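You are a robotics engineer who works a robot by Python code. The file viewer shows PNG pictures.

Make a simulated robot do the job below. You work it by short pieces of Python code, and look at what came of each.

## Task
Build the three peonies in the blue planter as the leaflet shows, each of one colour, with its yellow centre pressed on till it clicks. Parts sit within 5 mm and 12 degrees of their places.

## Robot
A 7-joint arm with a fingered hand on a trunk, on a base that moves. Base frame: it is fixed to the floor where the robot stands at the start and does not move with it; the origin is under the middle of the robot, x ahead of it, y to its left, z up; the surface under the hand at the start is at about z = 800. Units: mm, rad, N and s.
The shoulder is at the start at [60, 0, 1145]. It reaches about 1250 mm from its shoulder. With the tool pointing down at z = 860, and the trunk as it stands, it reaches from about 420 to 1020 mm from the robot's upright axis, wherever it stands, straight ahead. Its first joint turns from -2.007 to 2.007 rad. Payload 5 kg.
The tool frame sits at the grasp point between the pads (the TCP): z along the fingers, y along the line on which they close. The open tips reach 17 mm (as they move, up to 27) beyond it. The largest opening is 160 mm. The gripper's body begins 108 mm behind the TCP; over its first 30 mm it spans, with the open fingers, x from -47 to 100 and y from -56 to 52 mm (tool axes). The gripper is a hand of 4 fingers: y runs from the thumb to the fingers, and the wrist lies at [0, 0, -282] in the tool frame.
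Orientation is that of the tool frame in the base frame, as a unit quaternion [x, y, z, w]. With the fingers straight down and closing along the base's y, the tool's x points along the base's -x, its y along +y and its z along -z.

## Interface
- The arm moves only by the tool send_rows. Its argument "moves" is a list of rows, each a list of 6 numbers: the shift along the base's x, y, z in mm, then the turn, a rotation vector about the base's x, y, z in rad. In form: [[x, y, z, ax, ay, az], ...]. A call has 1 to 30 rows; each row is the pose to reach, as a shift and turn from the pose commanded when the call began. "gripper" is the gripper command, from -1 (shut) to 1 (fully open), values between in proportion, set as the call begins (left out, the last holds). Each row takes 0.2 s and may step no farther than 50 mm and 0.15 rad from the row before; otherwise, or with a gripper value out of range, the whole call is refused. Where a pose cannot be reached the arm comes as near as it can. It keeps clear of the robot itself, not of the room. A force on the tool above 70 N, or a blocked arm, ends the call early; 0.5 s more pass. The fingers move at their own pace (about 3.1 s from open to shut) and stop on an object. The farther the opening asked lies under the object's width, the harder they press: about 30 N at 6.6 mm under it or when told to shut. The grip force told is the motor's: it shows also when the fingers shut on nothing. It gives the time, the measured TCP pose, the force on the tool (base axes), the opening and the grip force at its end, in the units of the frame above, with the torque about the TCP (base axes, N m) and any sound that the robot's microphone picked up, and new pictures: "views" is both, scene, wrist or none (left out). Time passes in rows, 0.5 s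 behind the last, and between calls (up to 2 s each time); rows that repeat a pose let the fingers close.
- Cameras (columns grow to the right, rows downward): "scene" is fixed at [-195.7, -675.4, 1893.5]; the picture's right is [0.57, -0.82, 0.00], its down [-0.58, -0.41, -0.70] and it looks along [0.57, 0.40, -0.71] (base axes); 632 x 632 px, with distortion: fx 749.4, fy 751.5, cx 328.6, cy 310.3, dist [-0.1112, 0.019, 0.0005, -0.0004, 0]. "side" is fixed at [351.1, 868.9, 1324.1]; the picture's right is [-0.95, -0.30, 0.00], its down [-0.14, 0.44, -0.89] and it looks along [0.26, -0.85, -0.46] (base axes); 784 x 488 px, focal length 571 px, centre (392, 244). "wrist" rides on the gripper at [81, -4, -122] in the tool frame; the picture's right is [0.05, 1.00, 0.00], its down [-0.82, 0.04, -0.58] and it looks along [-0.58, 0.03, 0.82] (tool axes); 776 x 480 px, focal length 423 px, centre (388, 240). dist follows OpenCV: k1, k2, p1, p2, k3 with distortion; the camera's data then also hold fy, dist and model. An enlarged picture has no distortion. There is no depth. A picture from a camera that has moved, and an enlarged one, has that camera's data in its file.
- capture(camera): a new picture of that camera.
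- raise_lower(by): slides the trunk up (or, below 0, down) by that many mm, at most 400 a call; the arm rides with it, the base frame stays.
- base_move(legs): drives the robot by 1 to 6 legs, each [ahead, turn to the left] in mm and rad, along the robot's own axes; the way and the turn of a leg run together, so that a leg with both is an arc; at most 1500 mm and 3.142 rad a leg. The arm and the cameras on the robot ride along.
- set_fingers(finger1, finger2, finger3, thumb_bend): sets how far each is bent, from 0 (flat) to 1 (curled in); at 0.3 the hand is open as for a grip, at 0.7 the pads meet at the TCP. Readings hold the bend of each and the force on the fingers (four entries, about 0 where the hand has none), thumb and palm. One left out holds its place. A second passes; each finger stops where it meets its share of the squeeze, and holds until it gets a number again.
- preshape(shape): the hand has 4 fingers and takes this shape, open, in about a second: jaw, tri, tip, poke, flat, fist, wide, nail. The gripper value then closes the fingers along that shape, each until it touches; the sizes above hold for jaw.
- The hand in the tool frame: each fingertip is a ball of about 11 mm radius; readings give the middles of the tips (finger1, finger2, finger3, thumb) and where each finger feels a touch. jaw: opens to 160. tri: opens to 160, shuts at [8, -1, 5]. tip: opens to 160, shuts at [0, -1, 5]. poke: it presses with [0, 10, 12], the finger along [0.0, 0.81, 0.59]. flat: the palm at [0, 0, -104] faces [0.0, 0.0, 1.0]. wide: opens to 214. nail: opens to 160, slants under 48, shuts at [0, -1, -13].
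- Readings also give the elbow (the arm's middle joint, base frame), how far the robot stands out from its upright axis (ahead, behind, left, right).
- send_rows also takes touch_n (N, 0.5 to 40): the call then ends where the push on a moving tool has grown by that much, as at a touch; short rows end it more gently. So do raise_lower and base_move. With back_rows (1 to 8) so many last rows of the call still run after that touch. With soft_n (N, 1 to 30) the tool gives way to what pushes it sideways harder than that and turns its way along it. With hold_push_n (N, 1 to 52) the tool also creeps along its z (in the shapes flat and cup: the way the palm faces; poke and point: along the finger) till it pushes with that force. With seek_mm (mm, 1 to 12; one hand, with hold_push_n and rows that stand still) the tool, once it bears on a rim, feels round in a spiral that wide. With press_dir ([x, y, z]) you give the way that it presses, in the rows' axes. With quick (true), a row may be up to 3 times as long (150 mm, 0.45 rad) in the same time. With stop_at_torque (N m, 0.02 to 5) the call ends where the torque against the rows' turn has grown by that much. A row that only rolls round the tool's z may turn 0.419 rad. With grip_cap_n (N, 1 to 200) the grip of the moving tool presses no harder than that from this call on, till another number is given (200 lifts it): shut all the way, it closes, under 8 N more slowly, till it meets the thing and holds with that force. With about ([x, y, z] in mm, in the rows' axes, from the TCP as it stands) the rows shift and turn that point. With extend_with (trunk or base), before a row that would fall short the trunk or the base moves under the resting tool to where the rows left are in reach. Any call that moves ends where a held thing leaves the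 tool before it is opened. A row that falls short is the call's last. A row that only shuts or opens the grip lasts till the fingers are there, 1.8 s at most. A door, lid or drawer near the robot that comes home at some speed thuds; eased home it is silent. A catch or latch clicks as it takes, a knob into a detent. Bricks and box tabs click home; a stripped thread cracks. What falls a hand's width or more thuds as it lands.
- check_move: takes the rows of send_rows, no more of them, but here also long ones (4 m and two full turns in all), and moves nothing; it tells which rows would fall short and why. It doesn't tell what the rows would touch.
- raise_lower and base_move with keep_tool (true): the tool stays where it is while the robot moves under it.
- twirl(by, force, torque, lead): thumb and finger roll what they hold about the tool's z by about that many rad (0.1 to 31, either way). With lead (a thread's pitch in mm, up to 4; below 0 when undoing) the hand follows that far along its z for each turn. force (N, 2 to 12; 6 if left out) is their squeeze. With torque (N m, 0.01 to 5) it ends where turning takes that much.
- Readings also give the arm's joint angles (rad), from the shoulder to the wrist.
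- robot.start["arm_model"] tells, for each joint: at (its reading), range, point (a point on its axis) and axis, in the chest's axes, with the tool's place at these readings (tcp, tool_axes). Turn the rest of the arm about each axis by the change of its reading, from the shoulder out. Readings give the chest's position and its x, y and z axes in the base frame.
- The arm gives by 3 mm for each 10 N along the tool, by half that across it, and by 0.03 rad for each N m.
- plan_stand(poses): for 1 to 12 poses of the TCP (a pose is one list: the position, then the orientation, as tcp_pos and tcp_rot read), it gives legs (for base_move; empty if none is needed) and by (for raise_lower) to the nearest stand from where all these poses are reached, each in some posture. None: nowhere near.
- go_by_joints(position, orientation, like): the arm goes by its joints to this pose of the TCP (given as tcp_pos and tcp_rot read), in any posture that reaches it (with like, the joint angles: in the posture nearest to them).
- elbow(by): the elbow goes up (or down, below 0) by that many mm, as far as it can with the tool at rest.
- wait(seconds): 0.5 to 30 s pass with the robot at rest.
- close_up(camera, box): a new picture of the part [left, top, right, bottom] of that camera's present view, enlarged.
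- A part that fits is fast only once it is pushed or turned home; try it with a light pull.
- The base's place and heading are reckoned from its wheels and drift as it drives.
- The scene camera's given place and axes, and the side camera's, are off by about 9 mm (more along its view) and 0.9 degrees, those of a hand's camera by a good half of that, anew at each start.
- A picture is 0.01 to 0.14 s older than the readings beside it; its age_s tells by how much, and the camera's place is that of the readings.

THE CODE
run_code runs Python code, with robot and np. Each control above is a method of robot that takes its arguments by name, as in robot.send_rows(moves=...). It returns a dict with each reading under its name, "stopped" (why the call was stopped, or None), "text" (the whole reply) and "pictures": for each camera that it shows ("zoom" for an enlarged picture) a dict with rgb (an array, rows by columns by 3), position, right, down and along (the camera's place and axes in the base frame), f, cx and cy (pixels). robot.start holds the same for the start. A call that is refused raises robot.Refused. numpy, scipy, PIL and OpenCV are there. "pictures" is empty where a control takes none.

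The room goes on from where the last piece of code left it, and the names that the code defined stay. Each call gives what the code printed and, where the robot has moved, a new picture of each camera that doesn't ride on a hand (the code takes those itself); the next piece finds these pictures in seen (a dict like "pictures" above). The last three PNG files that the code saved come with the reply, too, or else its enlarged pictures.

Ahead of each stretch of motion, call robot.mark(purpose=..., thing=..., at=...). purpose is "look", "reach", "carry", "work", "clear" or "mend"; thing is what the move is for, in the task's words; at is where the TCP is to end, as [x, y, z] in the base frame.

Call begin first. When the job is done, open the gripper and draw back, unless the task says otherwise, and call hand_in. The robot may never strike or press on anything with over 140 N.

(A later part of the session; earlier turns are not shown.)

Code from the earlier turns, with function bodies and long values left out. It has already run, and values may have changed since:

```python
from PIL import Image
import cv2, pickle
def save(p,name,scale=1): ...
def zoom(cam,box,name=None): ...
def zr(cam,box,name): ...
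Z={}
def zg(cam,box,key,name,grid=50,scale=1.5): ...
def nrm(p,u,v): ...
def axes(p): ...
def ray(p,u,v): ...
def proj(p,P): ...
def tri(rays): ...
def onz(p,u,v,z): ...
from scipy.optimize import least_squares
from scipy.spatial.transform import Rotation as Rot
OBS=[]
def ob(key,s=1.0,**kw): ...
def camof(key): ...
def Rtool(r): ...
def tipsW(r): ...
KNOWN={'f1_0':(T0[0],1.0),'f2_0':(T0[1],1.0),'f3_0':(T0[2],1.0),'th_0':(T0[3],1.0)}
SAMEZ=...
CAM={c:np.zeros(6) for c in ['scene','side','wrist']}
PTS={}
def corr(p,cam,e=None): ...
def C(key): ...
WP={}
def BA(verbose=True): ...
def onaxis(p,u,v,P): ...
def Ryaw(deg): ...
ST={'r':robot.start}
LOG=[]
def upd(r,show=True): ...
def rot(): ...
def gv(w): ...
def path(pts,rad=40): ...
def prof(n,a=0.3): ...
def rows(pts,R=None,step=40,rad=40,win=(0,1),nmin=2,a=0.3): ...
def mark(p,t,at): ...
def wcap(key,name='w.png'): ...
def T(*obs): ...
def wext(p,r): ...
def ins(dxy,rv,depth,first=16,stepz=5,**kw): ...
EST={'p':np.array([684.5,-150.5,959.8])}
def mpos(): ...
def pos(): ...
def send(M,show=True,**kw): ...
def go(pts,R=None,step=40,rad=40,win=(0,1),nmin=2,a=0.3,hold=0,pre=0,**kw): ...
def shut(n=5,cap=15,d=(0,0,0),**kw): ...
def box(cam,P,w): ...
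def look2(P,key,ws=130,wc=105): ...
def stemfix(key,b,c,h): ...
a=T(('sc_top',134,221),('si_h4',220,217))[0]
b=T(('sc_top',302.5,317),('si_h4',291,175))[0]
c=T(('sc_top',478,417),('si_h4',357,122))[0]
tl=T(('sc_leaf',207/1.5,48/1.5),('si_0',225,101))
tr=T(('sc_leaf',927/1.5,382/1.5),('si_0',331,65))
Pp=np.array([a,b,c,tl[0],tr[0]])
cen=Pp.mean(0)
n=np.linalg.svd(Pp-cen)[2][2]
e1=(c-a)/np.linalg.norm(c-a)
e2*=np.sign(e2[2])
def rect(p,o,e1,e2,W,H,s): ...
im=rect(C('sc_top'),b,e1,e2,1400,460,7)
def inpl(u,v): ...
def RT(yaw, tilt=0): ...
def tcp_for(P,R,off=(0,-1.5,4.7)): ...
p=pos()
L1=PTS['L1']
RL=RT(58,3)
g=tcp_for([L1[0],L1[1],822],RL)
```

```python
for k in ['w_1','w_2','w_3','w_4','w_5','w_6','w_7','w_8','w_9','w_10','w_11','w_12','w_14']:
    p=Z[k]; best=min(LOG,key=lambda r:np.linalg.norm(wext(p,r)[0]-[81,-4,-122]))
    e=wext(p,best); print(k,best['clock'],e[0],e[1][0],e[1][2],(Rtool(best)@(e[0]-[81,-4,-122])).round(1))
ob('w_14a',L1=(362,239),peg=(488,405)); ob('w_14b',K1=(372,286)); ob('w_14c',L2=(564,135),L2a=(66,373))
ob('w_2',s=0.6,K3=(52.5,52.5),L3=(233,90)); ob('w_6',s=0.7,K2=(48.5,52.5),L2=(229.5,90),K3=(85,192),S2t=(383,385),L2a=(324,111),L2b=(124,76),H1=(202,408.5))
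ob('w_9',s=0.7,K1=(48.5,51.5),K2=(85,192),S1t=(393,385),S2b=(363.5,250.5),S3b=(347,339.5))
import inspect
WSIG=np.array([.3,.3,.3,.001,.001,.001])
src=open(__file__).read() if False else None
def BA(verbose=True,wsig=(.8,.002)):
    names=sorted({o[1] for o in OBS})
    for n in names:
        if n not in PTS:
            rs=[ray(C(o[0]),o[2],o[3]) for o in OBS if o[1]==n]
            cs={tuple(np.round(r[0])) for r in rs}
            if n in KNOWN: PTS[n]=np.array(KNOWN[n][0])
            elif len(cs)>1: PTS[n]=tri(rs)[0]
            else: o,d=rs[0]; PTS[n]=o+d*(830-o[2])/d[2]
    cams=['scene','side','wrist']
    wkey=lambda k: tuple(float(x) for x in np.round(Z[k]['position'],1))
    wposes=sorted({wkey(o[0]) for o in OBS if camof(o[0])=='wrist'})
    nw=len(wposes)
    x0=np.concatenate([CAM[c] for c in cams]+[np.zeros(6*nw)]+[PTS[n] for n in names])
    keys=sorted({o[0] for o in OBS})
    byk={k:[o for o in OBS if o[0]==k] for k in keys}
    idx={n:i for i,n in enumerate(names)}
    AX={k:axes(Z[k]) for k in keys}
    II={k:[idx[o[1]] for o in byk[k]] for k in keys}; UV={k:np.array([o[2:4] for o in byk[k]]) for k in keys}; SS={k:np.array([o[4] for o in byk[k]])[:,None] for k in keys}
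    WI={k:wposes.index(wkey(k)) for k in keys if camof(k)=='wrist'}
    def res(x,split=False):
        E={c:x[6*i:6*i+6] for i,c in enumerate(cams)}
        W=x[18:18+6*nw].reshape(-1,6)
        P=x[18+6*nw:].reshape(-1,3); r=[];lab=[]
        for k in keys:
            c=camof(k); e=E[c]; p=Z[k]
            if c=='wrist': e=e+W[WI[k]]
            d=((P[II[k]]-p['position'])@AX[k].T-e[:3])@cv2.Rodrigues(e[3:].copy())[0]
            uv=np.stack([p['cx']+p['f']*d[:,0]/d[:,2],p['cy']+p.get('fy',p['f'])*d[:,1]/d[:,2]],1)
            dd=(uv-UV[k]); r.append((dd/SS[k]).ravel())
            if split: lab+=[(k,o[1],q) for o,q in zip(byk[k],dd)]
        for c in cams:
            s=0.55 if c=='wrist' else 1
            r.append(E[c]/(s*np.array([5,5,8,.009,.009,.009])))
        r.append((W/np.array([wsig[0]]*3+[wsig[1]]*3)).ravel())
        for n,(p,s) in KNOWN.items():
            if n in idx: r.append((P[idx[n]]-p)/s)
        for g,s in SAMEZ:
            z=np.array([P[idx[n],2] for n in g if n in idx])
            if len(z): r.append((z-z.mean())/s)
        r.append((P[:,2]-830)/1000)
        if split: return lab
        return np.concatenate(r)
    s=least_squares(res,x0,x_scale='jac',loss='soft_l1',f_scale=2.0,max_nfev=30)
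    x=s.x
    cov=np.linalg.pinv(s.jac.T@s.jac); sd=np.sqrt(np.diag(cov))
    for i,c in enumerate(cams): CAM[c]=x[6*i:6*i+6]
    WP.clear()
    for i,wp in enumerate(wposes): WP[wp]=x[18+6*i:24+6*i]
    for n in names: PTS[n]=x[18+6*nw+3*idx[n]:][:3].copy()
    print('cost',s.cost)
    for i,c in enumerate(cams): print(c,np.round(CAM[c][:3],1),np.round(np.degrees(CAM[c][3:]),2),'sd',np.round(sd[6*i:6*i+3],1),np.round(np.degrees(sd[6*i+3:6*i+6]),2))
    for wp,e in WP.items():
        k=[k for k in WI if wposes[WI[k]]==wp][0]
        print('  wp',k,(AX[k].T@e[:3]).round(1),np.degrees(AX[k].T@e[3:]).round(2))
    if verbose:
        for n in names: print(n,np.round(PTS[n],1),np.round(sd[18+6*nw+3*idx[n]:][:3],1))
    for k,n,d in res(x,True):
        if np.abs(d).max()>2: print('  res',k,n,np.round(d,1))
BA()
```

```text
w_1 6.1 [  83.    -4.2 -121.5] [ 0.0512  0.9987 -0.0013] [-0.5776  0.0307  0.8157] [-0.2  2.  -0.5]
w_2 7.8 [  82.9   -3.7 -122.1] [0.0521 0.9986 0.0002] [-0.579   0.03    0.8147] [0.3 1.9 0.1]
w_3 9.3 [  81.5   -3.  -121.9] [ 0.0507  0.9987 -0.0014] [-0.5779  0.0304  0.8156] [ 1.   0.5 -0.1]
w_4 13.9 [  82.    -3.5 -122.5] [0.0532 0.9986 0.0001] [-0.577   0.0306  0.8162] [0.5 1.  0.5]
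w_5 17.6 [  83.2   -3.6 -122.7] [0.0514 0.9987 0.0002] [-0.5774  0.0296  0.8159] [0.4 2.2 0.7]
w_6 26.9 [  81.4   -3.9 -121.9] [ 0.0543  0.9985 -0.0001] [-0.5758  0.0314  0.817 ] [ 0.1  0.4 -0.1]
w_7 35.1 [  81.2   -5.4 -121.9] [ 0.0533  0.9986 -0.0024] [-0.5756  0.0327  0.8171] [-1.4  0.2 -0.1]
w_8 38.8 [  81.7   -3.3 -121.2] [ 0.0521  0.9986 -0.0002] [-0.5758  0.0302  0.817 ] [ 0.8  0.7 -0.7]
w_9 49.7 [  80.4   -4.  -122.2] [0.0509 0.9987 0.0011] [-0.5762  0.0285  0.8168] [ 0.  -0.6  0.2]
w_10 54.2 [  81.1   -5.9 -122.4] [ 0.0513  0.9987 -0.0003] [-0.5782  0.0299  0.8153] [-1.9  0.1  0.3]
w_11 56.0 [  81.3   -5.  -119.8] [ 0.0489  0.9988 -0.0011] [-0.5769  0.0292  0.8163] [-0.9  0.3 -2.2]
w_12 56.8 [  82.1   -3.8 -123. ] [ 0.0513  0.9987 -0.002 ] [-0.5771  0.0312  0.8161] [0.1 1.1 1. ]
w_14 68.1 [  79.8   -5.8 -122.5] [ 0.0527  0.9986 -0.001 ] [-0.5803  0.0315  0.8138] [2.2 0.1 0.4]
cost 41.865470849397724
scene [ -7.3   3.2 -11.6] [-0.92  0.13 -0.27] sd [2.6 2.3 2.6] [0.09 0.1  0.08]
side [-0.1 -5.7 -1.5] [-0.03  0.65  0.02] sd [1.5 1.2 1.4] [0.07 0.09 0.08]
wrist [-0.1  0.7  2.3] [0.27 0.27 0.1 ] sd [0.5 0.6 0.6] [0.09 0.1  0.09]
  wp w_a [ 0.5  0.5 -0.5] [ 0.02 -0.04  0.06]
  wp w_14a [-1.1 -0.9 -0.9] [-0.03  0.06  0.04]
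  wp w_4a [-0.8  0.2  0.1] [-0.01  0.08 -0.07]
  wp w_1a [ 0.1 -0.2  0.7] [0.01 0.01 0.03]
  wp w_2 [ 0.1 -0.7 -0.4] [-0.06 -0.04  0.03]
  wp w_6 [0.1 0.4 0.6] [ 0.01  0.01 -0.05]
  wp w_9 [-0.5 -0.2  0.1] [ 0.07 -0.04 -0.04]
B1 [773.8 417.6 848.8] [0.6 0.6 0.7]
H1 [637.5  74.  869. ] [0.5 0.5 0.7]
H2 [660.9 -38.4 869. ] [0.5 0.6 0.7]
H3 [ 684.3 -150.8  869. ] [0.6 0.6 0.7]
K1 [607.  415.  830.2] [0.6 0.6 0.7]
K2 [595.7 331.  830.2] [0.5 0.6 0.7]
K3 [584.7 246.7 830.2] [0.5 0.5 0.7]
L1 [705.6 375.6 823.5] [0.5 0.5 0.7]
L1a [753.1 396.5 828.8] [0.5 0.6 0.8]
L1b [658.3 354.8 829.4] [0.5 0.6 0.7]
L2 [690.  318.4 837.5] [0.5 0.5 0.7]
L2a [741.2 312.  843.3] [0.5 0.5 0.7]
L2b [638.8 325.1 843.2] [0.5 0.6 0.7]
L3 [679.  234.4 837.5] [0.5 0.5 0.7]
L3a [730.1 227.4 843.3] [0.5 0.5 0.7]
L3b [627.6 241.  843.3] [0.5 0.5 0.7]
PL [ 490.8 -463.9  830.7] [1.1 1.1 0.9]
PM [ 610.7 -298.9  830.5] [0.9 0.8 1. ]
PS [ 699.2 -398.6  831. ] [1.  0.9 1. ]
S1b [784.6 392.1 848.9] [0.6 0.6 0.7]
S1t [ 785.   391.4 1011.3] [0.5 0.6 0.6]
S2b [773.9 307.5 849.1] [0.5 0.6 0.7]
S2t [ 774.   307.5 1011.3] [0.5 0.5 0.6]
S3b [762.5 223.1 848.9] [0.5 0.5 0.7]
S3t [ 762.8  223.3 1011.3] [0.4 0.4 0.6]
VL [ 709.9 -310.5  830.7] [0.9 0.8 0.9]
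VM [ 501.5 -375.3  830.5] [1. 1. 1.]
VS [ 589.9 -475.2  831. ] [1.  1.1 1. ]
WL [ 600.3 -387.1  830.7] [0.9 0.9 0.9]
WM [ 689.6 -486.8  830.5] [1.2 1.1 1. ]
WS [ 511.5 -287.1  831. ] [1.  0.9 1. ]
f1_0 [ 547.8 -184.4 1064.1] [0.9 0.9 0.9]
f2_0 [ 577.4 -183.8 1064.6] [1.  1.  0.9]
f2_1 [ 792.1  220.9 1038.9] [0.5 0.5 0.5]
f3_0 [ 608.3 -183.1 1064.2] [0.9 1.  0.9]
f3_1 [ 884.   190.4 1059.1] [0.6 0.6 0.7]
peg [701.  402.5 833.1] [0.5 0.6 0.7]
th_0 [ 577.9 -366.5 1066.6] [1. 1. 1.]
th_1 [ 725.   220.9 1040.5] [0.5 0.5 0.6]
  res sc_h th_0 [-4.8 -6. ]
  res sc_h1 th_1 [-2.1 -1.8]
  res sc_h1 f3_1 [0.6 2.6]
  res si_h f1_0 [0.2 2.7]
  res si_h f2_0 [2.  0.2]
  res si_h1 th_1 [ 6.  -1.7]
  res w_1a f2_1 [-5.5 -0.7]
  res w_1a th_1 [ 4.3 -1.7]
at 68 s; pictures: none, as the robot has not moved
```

```python
EST['p']=np.array([704.1,373.6,854.6])
g=tcp_for([PTS['L1'][0],PTS['L1'][1],820],RL); print(g)
go([[g[0],g[1],845],g],R=RL,step=8,touch_n=3)
wcap('w_15')
zg('wrist',[260,130,520,290],'w_15a','z1.png',scale=1)
zg('side',[170,340,320,440],'si_15','z2.png',scale=1)
```

```text
[704.51829339 376.27657242 824.77206275]
t 70.1 pos [703.3 377.6 828.7] ypr [57.86  2.38  1.7 ] F [-0.5, -0.7, 1.0] T [-0.01, -0.02, -0.02] w 38.4 gf 0.0 stop stopped in row 6: the force on the tool changed by as much as was asked; the commanded pose now lies on the row's line, as far along as the tool got
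   tips [[29.7, 125.5, -14.7], [-0.6, 30.7, 5.7], [-30.1, 123.8, -14.5], [0.2, -30.7, 4.5]] ff [0.1, 0.0, 0.0, 0.1, 1.0, 0.0]
   > touch: [-, -, -, [1.4, -35.7, 19.4]]
   > joints allow a turn about the tool's z of: [5.76, -1.571]
   > stopped in row 6: the force on the tool changed by as much as was asked; the commanded pose now lies on the row's line, as far along as the tool got
   est [704.1 376.7 828.7] meas-pred [-1.2  1.3  3.9]
at 70 s; pictures: scene, side, w.png, z1.png, z2.png
```

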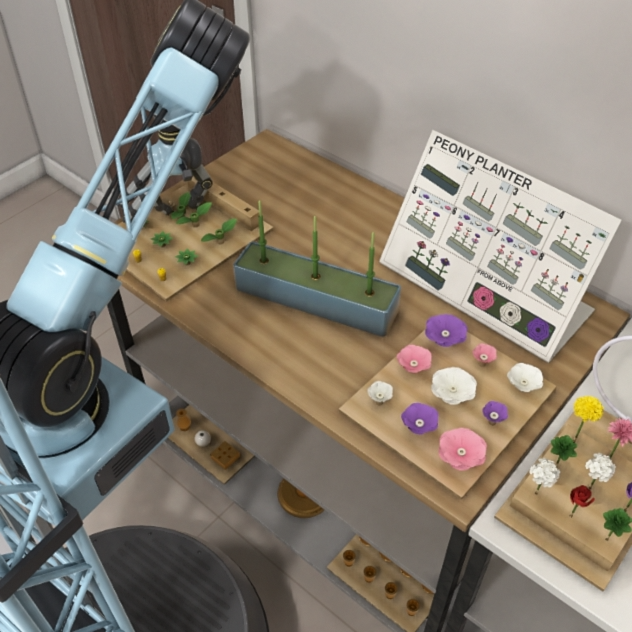

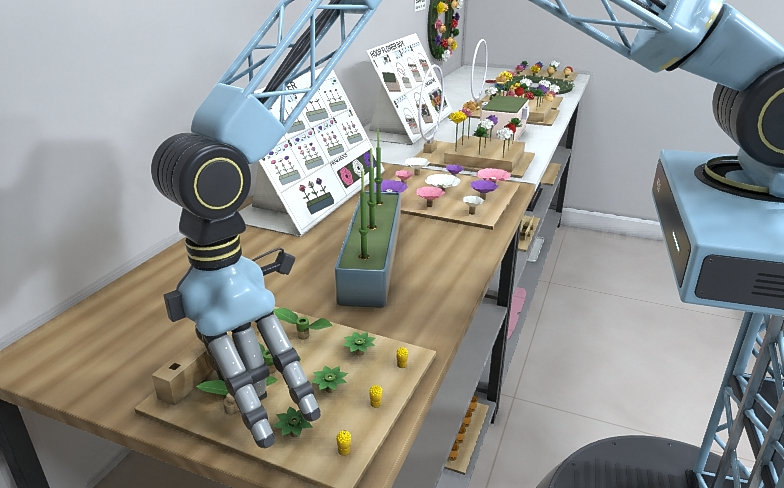

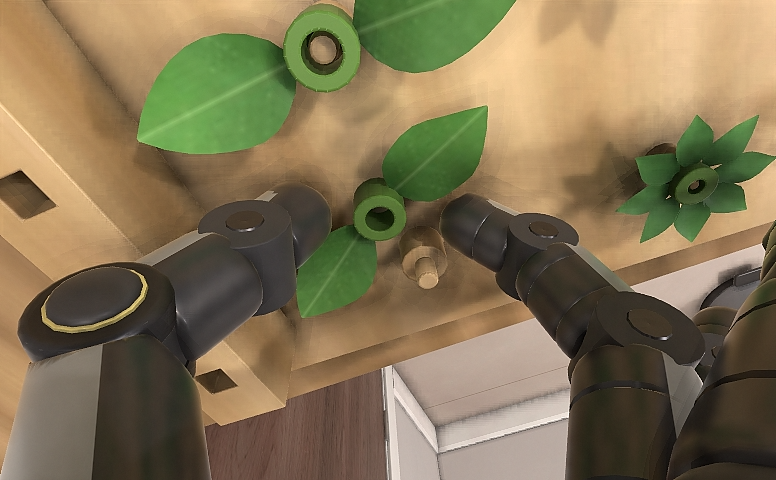

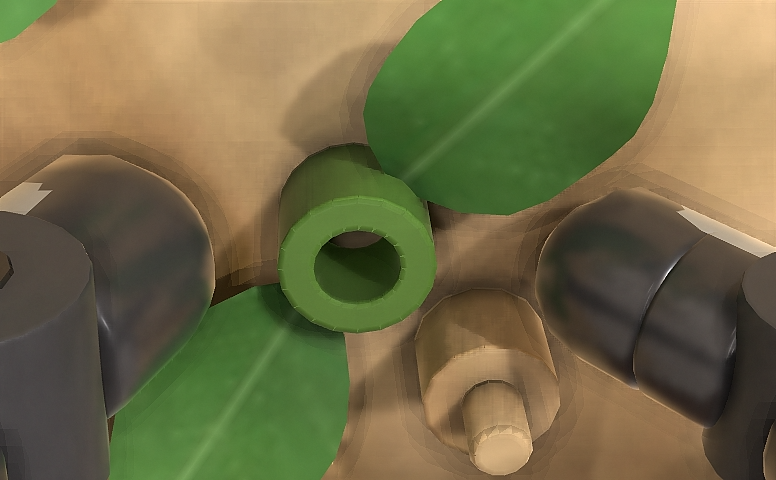

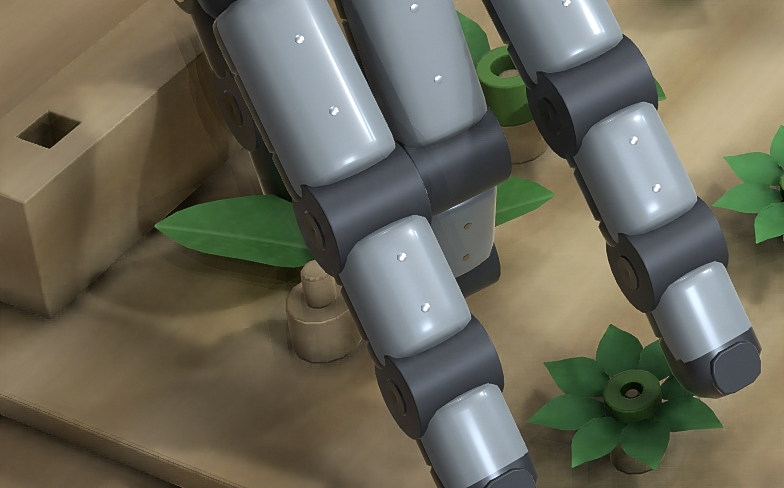

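```python
Wp=np.array([81.5,-4.2,-122.0])
Wax=axes({'right':[0.0518,0.9987,-0.0006],'down':[-0.8148,0.0419,-0.5782],'along':[-0.5774,0.0303,0.8159]})
def Ct(key):
    q=dict(Z[key]); q['position']=Wp; q['right'],q['down'],q['along']=Wax
    return corr(q,'wrist')
def intool(key,u,v,z): return onz(Ct(key),u,v,z)
print(intool('w_15a',358,265,5.0))
d=RL.apply([0,-1.1,0]); d[2]=0.3
M=[d]*5+[d+[0,0,z] for z in (4,11,20,30,38)]
send(M,w=0,grip_cap_n=12)
wcap('w_16')
zg('wrist',[260,130,520,290],'w_16a','z1.png',scale=1)
zg('side',[170,300,320,400],'si_16','z2.png',scale=1)
```

```text
[ 0.72303642 -2.11625313  5.        ]
t 72.5 pos [704.6 377.1 867.4] ypr [57.86  2.38  1.7 ] F [0.4, -0.1, 0.0] T [0.04, 0.04, -0.01] w 14.0 gf 11.6 stop None
   tips [[29.9, 101.8, 1.0], [-0.4, 18.4, 5.8], [-29.7, 105.5, -0.6], [0.2, -18.1, 3.5]] ff [0.0, 9.8, 0.0, 0.0, 10.3, 0.0]
   > touch: [-, [0.5, 10.1, 7.0], -, [-1.0, -8.6, 5.1]]
   > joints allow a turn about the tool's z of: [5.76, -1.571]
   est [704.9 376.5 867.1] meas-pred [-0.4  0.9  0.4]
at 72 s; pictures: scene, side, w.png, z1.png, z2.png
```

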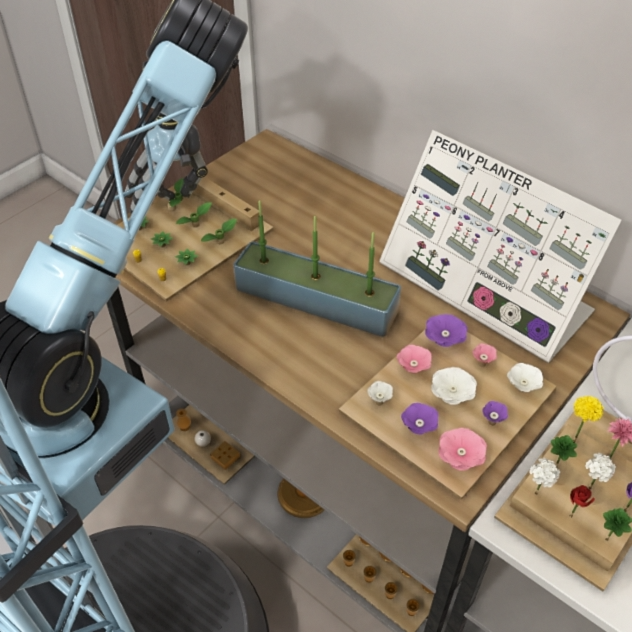

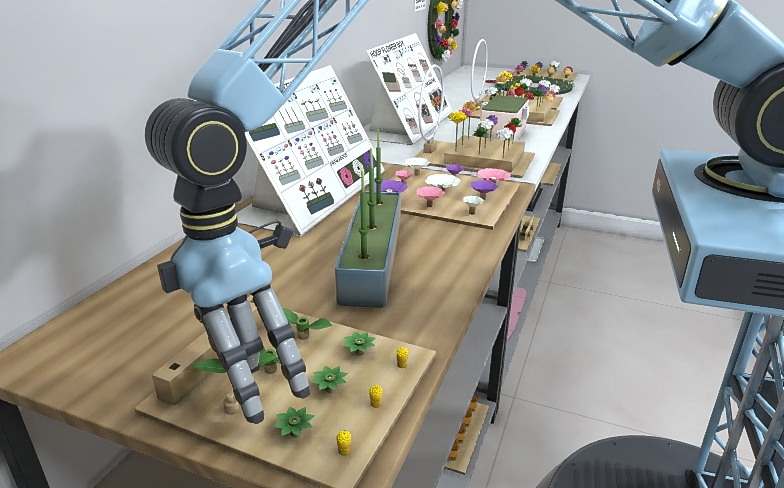

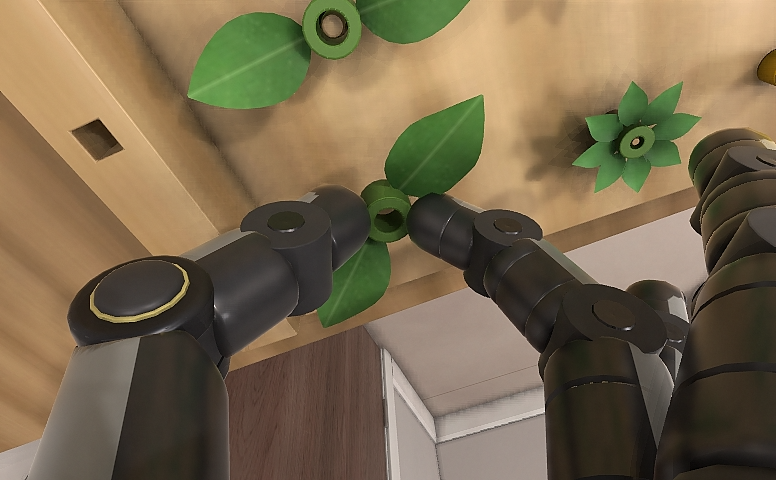

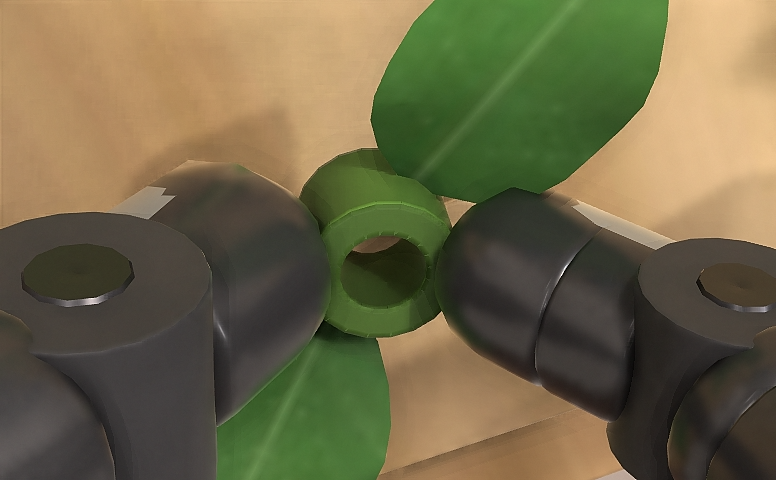

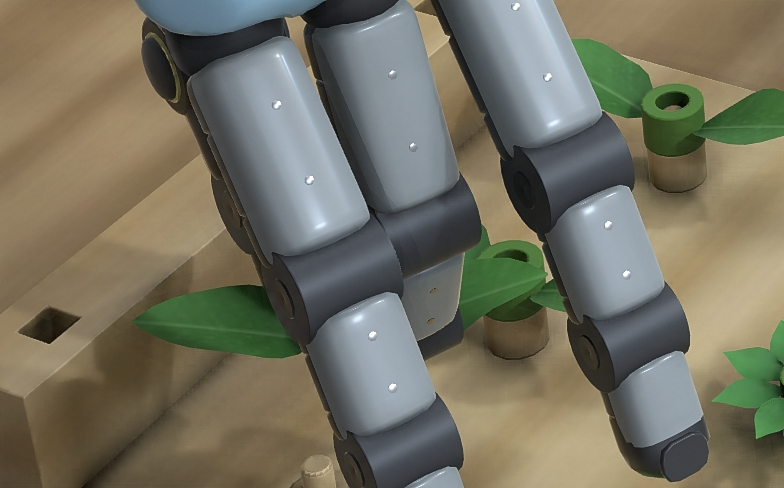

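```python
def fitpart(obs,x0,prior=None):
    # obs: (cam dict, model point, u, v, sigma); pose maps model to the cams' frame
    def res(x):
        R=Rot.from_rotvec(x[3:]); r=[(proj(c,x[:3]+R.apply(m))-[u,v])/s for c,m,u,v,s in obs]
        if prior: r.append(prior(x))
        return np.concatenate(r)
    s=least_squares(res,x0); sd=np.sqrt(np.diag(np.linalg.pinv(s.jac.T@s.jac)))
    return s.x[:3],Rot.from_rotvec(s.x[3:]),s.fun.round(1),sd
tipA,tipB=np.array([51.6,0,5.7]),np.array([-51.6,0,5.7])
x0=np.r_[0,0,5,(Rot.from_euler('z',30,degrees=True)*Rot.from_euler('x',180,degrees=True)).as_rotvec()]
for k,ka,ta,tb,top,bot in [('w_15','w_15a',(487,106),(301,318),(358,265),(353,204)),('w_16','w_16a',(483,95),(321,327),(386,271),(366,208))]:
    P,Rp,f,sd=fitpart([(Ct(k),tipA,*ta,.7),(Ct(k),tipB,*tb,.7),(Ct(ka),[0,0,0],*top,2),(Ct(ka),[0,0,-14],*bot,4)],x0)
    print(P.round(1),'axis',Rp.apply([0,0,1]).round(3),'leaf',Rp.apply([1,0,0]).round(3),f,'world axis',(rot()*Rp).apply([0,0,1]).round(3),np.degrees(np.arctan2(*(rot()*Rp).apply([1,0,0])[1::-1])))
def Rfor(Rp,yaw): return Rot.from_euler('z',yaw,degrees=True)*Rp.inv()
Rg=Rfor(Rp,127); print((Rg*Rot.from_quat([0,1,0,0]).inv()).as_euler('zyx',degrees=True))
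look2([637.5,74,1000],'17')
```

```text
[-0.4 -2.1  6.8] axis [ 0.02   0.074 -0.997] leaf [0.818 0.572 0.058] [ 0.2 -0.2  0.2 -0.3 -0.2 -0.1 -0.6  1.1] world axis [-0.031 -0.007  0.999] -157.155535352118
[-0.5  0.9  6.3] axis [ 0.028  0.125 -0.992] leaf [0.873 0.479 0.085] [ 0.5  0.2  0.7  0.2 -1.5 -1.   0.6  1.2] world axis [-0.08   0.013  0.997] -151.0596110019612
[-23.91440892  -1.4221333    7.22514742]
at 72 s; pictures: z1.png, z2.png
```

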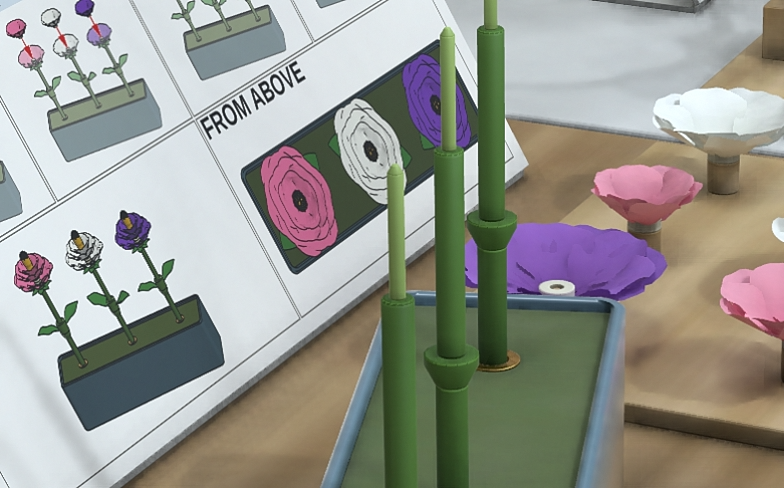

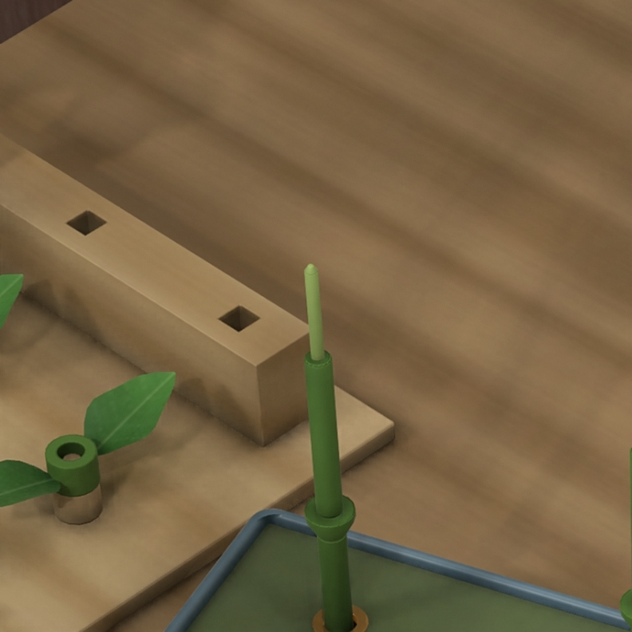

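```python
TIP={}
TIP[1]=T(('si_17',395,165),('sc_17',311,264))[0]; print(TIP[1],T(('si_17',398.5,297),('sc_17',319,357)))
# remove the fit's bias seen on the resting part
Rp=rot().inv()*Rot.from_rotvec([0,0.025,0])*rot()*Rp
INH=(P.copy(),Rp)
Rg=Rfor(Rp,127)
g=np.array([TIP[1][0],TIP[1][1],TIP[1][2]+8+14])-Rg.apply(P); print(g)
p=pos(); mark('carry','leaves',[g[0],g[1],940])
go([[p[0]-5,p[1]-20,1000],[g[0]+15,g[1]+90,g[2]+14],[g[0],g[1],g[2]+14],g],R=Rg,step=34,rad=70,win=(0.08,0.92))
wcap('w_18')
zg('wrist',[260,130,520,290],'w_18a','z3.png',scale=1)
look2(TIP[1]+[0,0,12],'18')
```

```text
[ 636.9   74.2 1022.1] (array([636.8,  73.7, 985.1]), array([0.03, 0.03]))
[ 635.88088637   72.96124761 1050.31427616]
t 76.6 pos [ 635.7   74.  1050.5] ypr [-23.62  -1.54   5.66] F [0.5, -0.2, -0.3] T [-0.06, -0.02, -0.01] w 13.9 gf 11.5 stop None
   tips [[30.2, 93.9, 4.0], [0.3, 17.0, 6.7], [-29.5, 96.5, 3.8], [0.2, -18.1, 3.5]] ff [0.0, 9.7, 0.1, 0.0, 10.1, 0.1]
   > touch: [-, [0.9, 10.0, 7.1], -, [-1.1, -7.4, 4.8]]
   > joints allow a turn about the tool's z of: [5.061, -2.967]
   est [ 635.8   73.6 1050.4] meas-pred [-0.2  1.   0.2]
at 77 s; pictures: scene, side, z3.png, z1.png, z2.png
```

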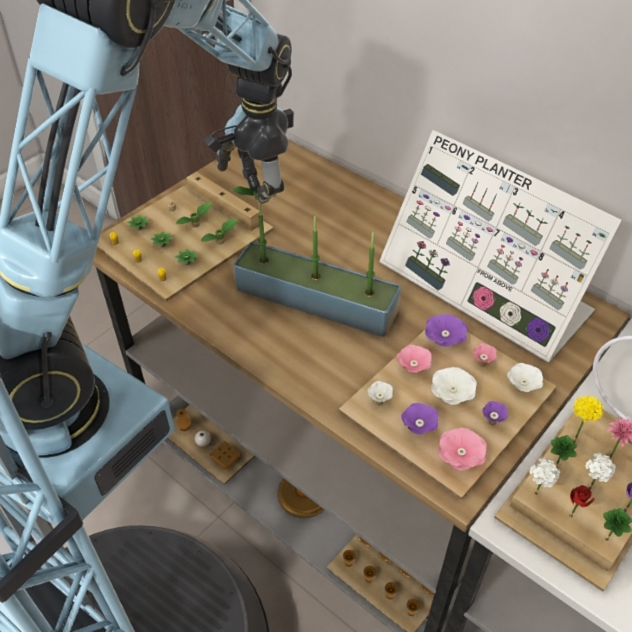

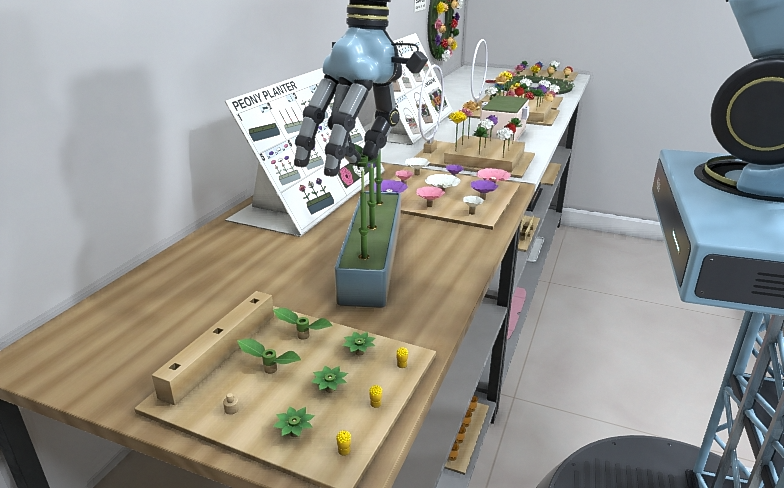

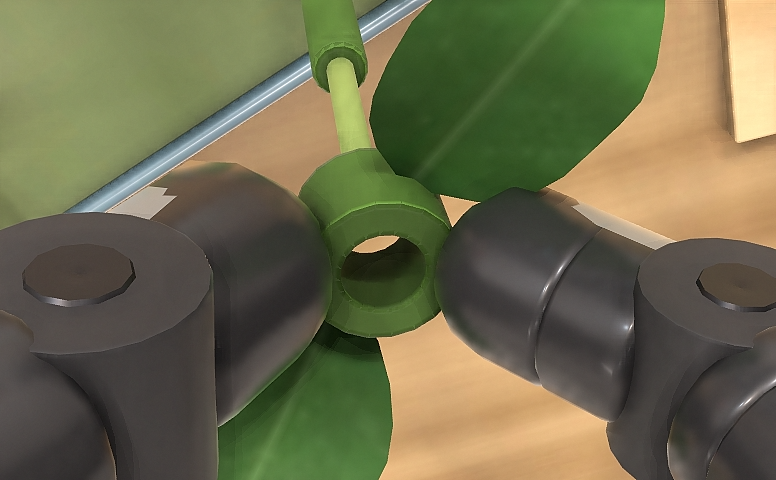

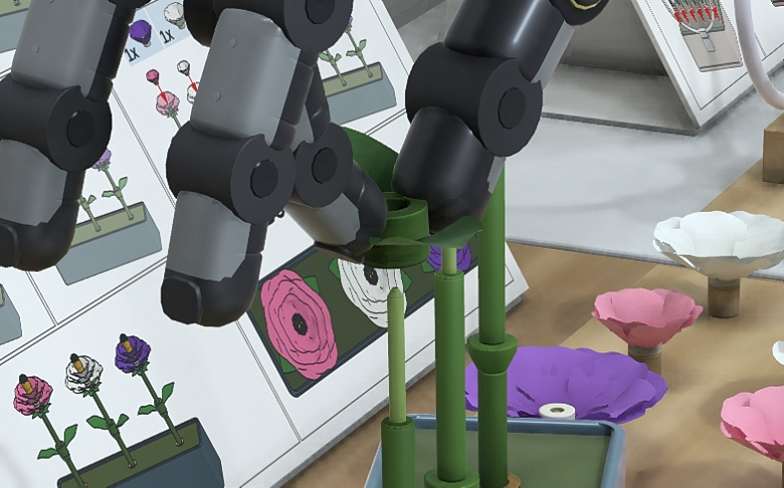

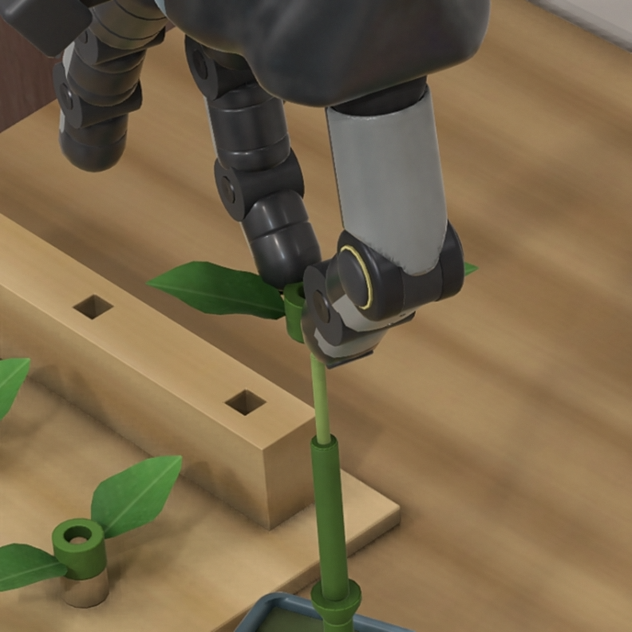

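```python
def down(depth,dxy=(0,0),rv=(0,0,0),first=4,stepz=5,**kw):
    M=[[dxy[0],dxy[1],-first,*rv]]; z=first
    while z<depth:
        z=min(depth,z+stepz); M.append([dxy[0],dxy[1],-z,*rv])
    p0=pos(); r=send(M,**kw); print('went',(pos()-p0).round(1)); return r
down(116,touch_n=3)
wcap('w_19')
look2([637,74,950],'19',ws=150)
```

```text
t 81.9 pos [636.9  74.8 939. ] ypr [-23.38  -1.52   5.66] F [0.4, -0.6, 2.3] T [0.02, 0.01, 0.02] w 14.0 gf 11.9 stop stopped in row 24: the force on the tool changed by as much as was asked; the commanded pose now lies on the row's line, as far along as the tool got
   tips [[30.2, 93.9, 4.0], [0.3, 17.0, 6.7], [-29.5, 96.5, 3.8], [0.2, -18.1, 3.5]] ff [0.0, 11.1, 0.0, 0.1, 11.2, 0.0]
   > touch: [-, [0.5, 10.7, 6.9], -, [-1.3, -7.5, 5.3]]
   > joints allow a turn about the tool's z of: [5.061, -2.967]
   > stopped in row 24: the force on the tool changed by as much as was asked; the commanded pose now lies on the row's line, as far along as the tool got
   est [636.2  74.  939. ] meas-pred [1.1 1.2 4.6]
went [   0.4    0.4 -111.4]
at 82 s; pictures: scene, side, w.png, z1.png, z2.png
```

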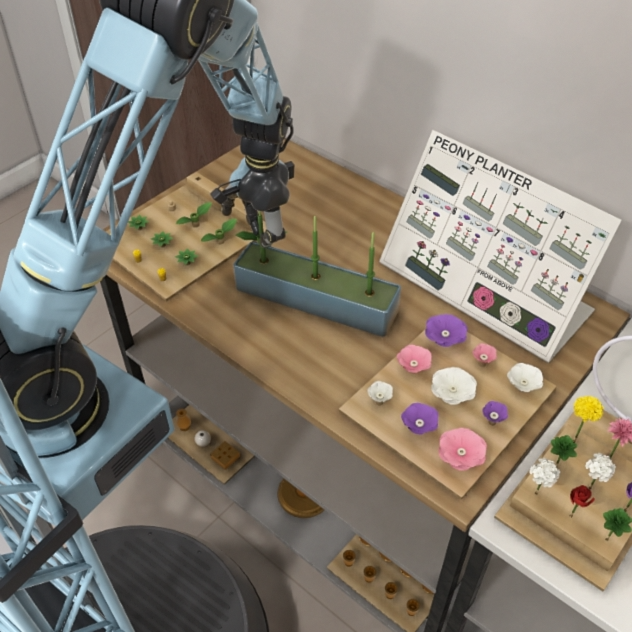

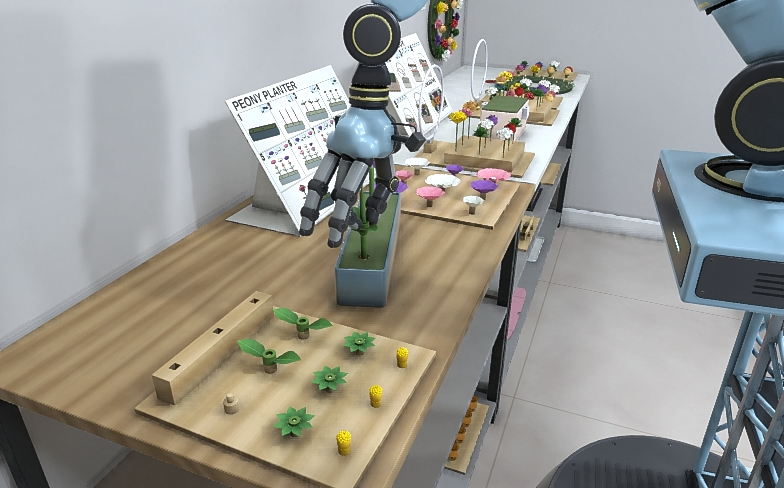

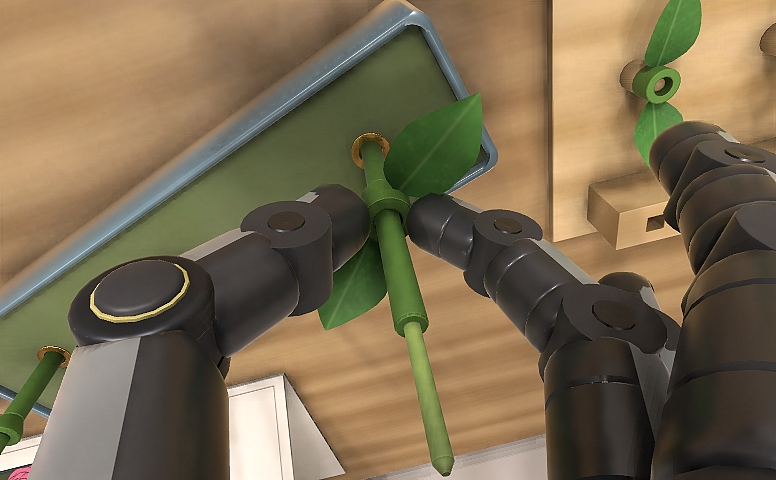

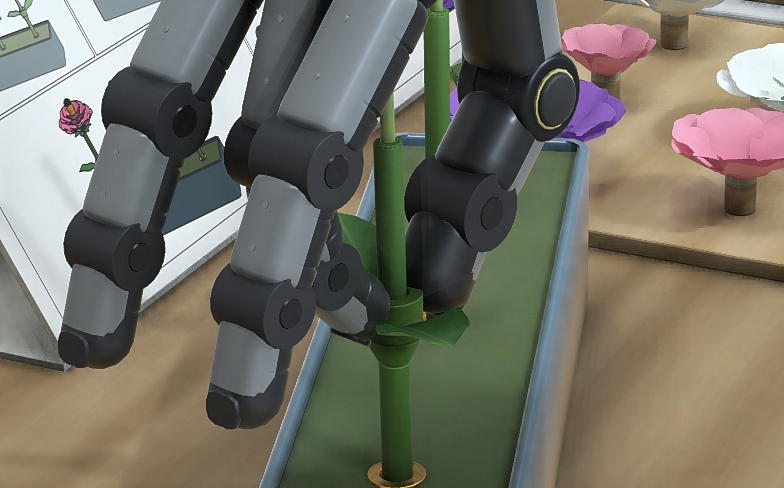

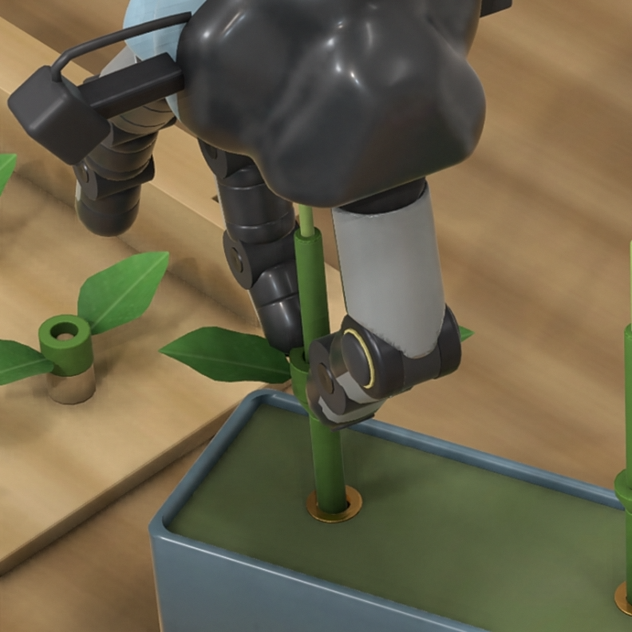

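```python
def camtcp(key):
    p=Z[key]; return np.array(p['position'])-Rtool(ST['r'])@Wp
def fuse(key,k=0.3):
    EST['p']=EST['p']+k*(camtcp(key)-EST['p']); print('   fused',EST['p'].round(1),'cam',camtcp(key).round(1))
p=pos()
mark('clear','leaves',[p[0],p[1],1056])
go([[p[0]+0.5,p[1]+0.5,1056]],R=RT(-20,3),pre=1,w=36,step=32,win=(0.2,1))
L2=PTS['L2']; RL=RT(-7.3,3)
g=tcp_for([L2[0],L2[1],830.5],RL)
mark('reach','leaves',g)
go([[g[0]-15,g[1]-110,1056],[g[0],g[1],950],g],R=RL,step=36,rad=60,win=(0,0.6))
wcap('w_20'); fuse('w_20')
zg('wrist',[260,150,520,310],'w_20a','z1.png',scale=1)
look2([637,74,950],'20',ws=150)
zg('wrist',[260,150,520,310],'w_20a','z3.png',scale=1)
```

```text
t 84.8 pos [ 638.1   75.  1056.3] ypr [-20.61  -0.93   3.21] F [-0.1, -0.3, -0.5] T [-0.02, 0.0, 0.03] w 36.2 gf 0.0 stop None
   tips [[29.7, 123.9, -14.9], [-0.2, 27.1, 5.4], [-29.7, 123.8, -14.5], [-0.1, -30.9, 3.6]] ff [0.0, 0.0, 0.0, 0.0, 0.0, 0.0]
   > joints allow a turn about the tool's z of: [5.061, -2.793]
   est [ 637.2   74.7 1056.1] meas-pred [1.4 0.5 0.3]
t 88.3 pos [689.6 321.  837. ] ypr [-7.1  -0.29  2.85] F [1.0, -0.2, 0.0] T [0.0, 0.03, -0.02] w 36.2 gf 0.1 stop None
   tips [[29.7, 123.9, -14.9], [-0.2, 27.1, 5.4], [-29.7, 123.8, -14.5], [-0.1, -30.9, 3.6]] ff [0.1, 0.0, 0.0, 0.0, 0.0, 0.0]
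   > joints allow a turn about the tool's z of: [4.712, -2.793]
   est [689.8 320.5 836.3] meas-pred [-0.5  1.3  1.7]
   fused [689.7 320.5 836.1] cam [689.5 320.6 835.7]
at 88 s; pictures: scene, side, z1.png, z2.png, z3.png
```

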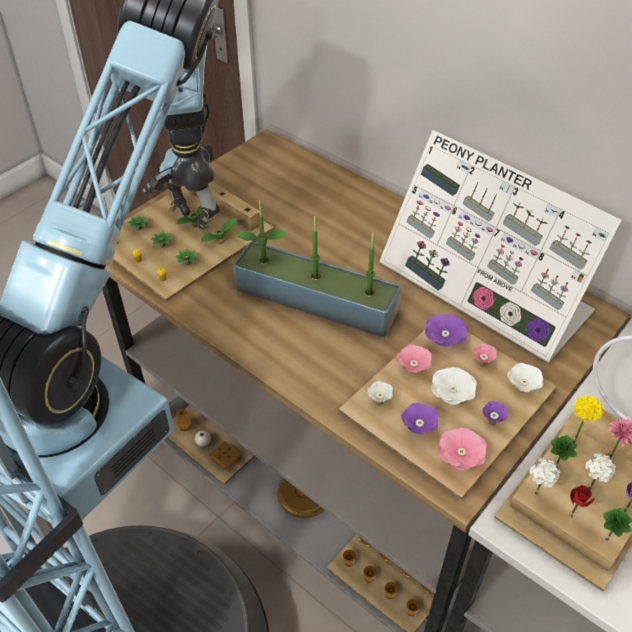

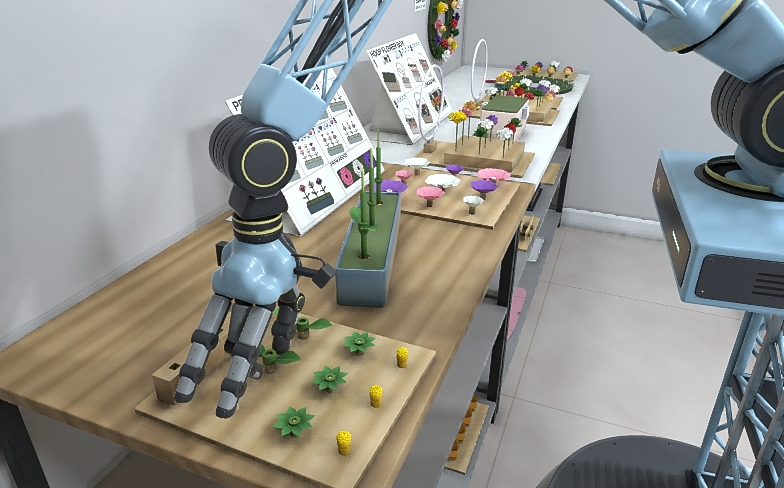

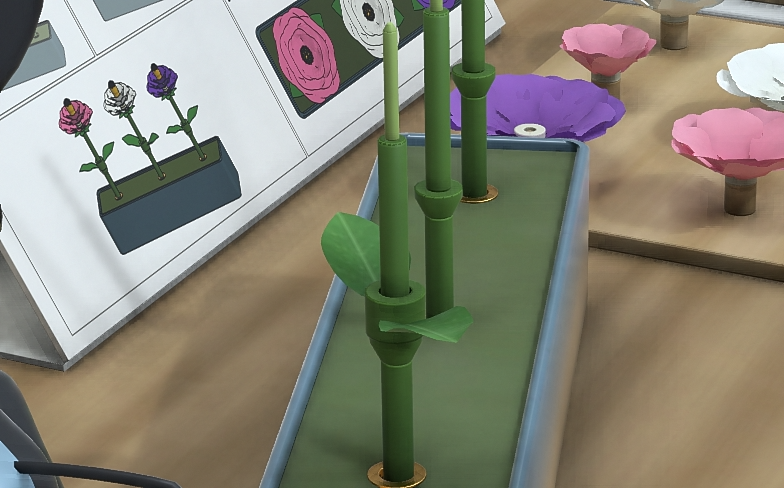

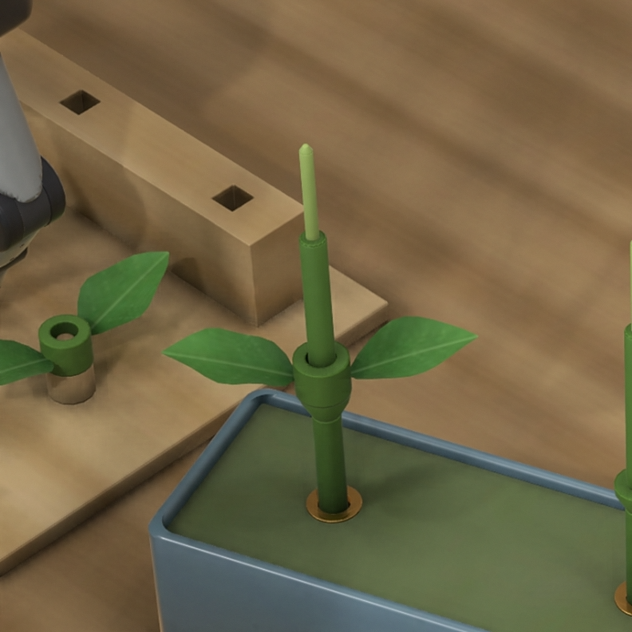

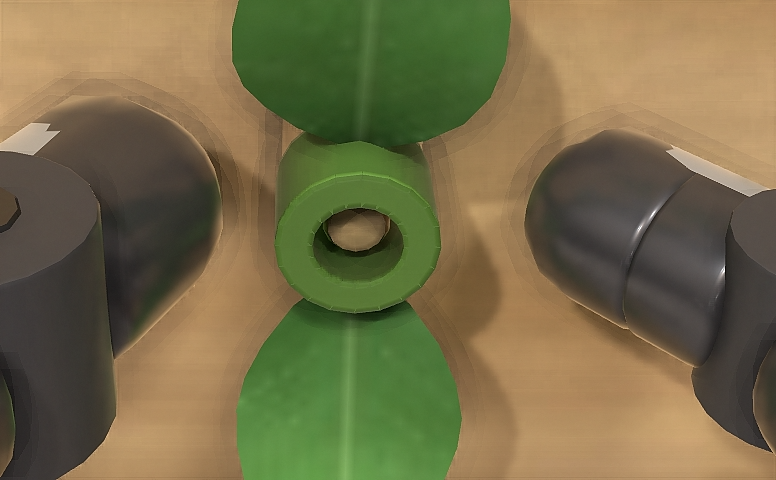

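```python
def leafang(key,a,b,z=939.5):
    A,B=onz(C(key),*a,z),onz(C(key),*b,z); d=B-A; return np.degrees(np.arctan2(d[1],d[0])).round(1),np.linalg.norm(d).round(1),((A+B)/2).round(1)
print(leafang('sc_20',(163,353),(477,337)))
print(intool('w_20a',358,244,pos()[2]-837.5), rot().inv().apply(PTS['L2']-pos()))
```

```text
(np.float64(-50.0), np.float64(102.8), array([636.8,  74. , 939.5]))
[-0.45166406 -2.00123377 -1.38199014] [-0.49055536 -1.97631937 -1.51056564]
at 88 s; pictures: none, as the robot has not moved
```

```python
def pinch(dt,cap=12,n=5,lift=(4,11,20,30),w=0):
    d=rot().apply([dt[0],dt[1],0]); d[2]=0
    if np.linalg.norm(d)<1.1: d[2]=-np.sqrt(1.1**2-d@d)
    return send([d]*n+[d+[0,0,z] for z in lift],w=w,grip_cap_n=cap)
pinch((-0.4,-1.1))
wcap('w_21')
zg('wrist',[260,150,520,310],'w_21a','z3.png',scale=1)
look2([661,-38.4,1000],'21')
save(Z['w_21'],'w.png'); zg('wrist',[260,150,520,310],'w_21a','z3.png',scale=1)
```

```text
t 90.5 pos [689.4 317.2 864.9] ypr [-7.1  -0.41  2.84] F [-0.3, 0.0, 0.7] T [0.0, 0.01, 0.01] w 16.7 gf 11.8 stop None
   tips [[29.4, 102.6, 1.8], [0.3, 17.1, 5.3], [-29.9, 101.1, 1.8], [0.1, -20.0, 3.7]] ff [0.2, 10.0, 0.0, 0.0, 10.1, 0.1]
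   > touch: [-, [0.8, 8.8, 5.3], -, [1.2, -9.3, 4.1]]
   > joints allow a turn about the tool's z of: [4.712, -2.793]
   est [689.8 318.6 865.7] meas-pred [-0.6 -2.2 -1.2]
at 90 s; pictures: scene, side, z2.png, w.png, z3.png
```

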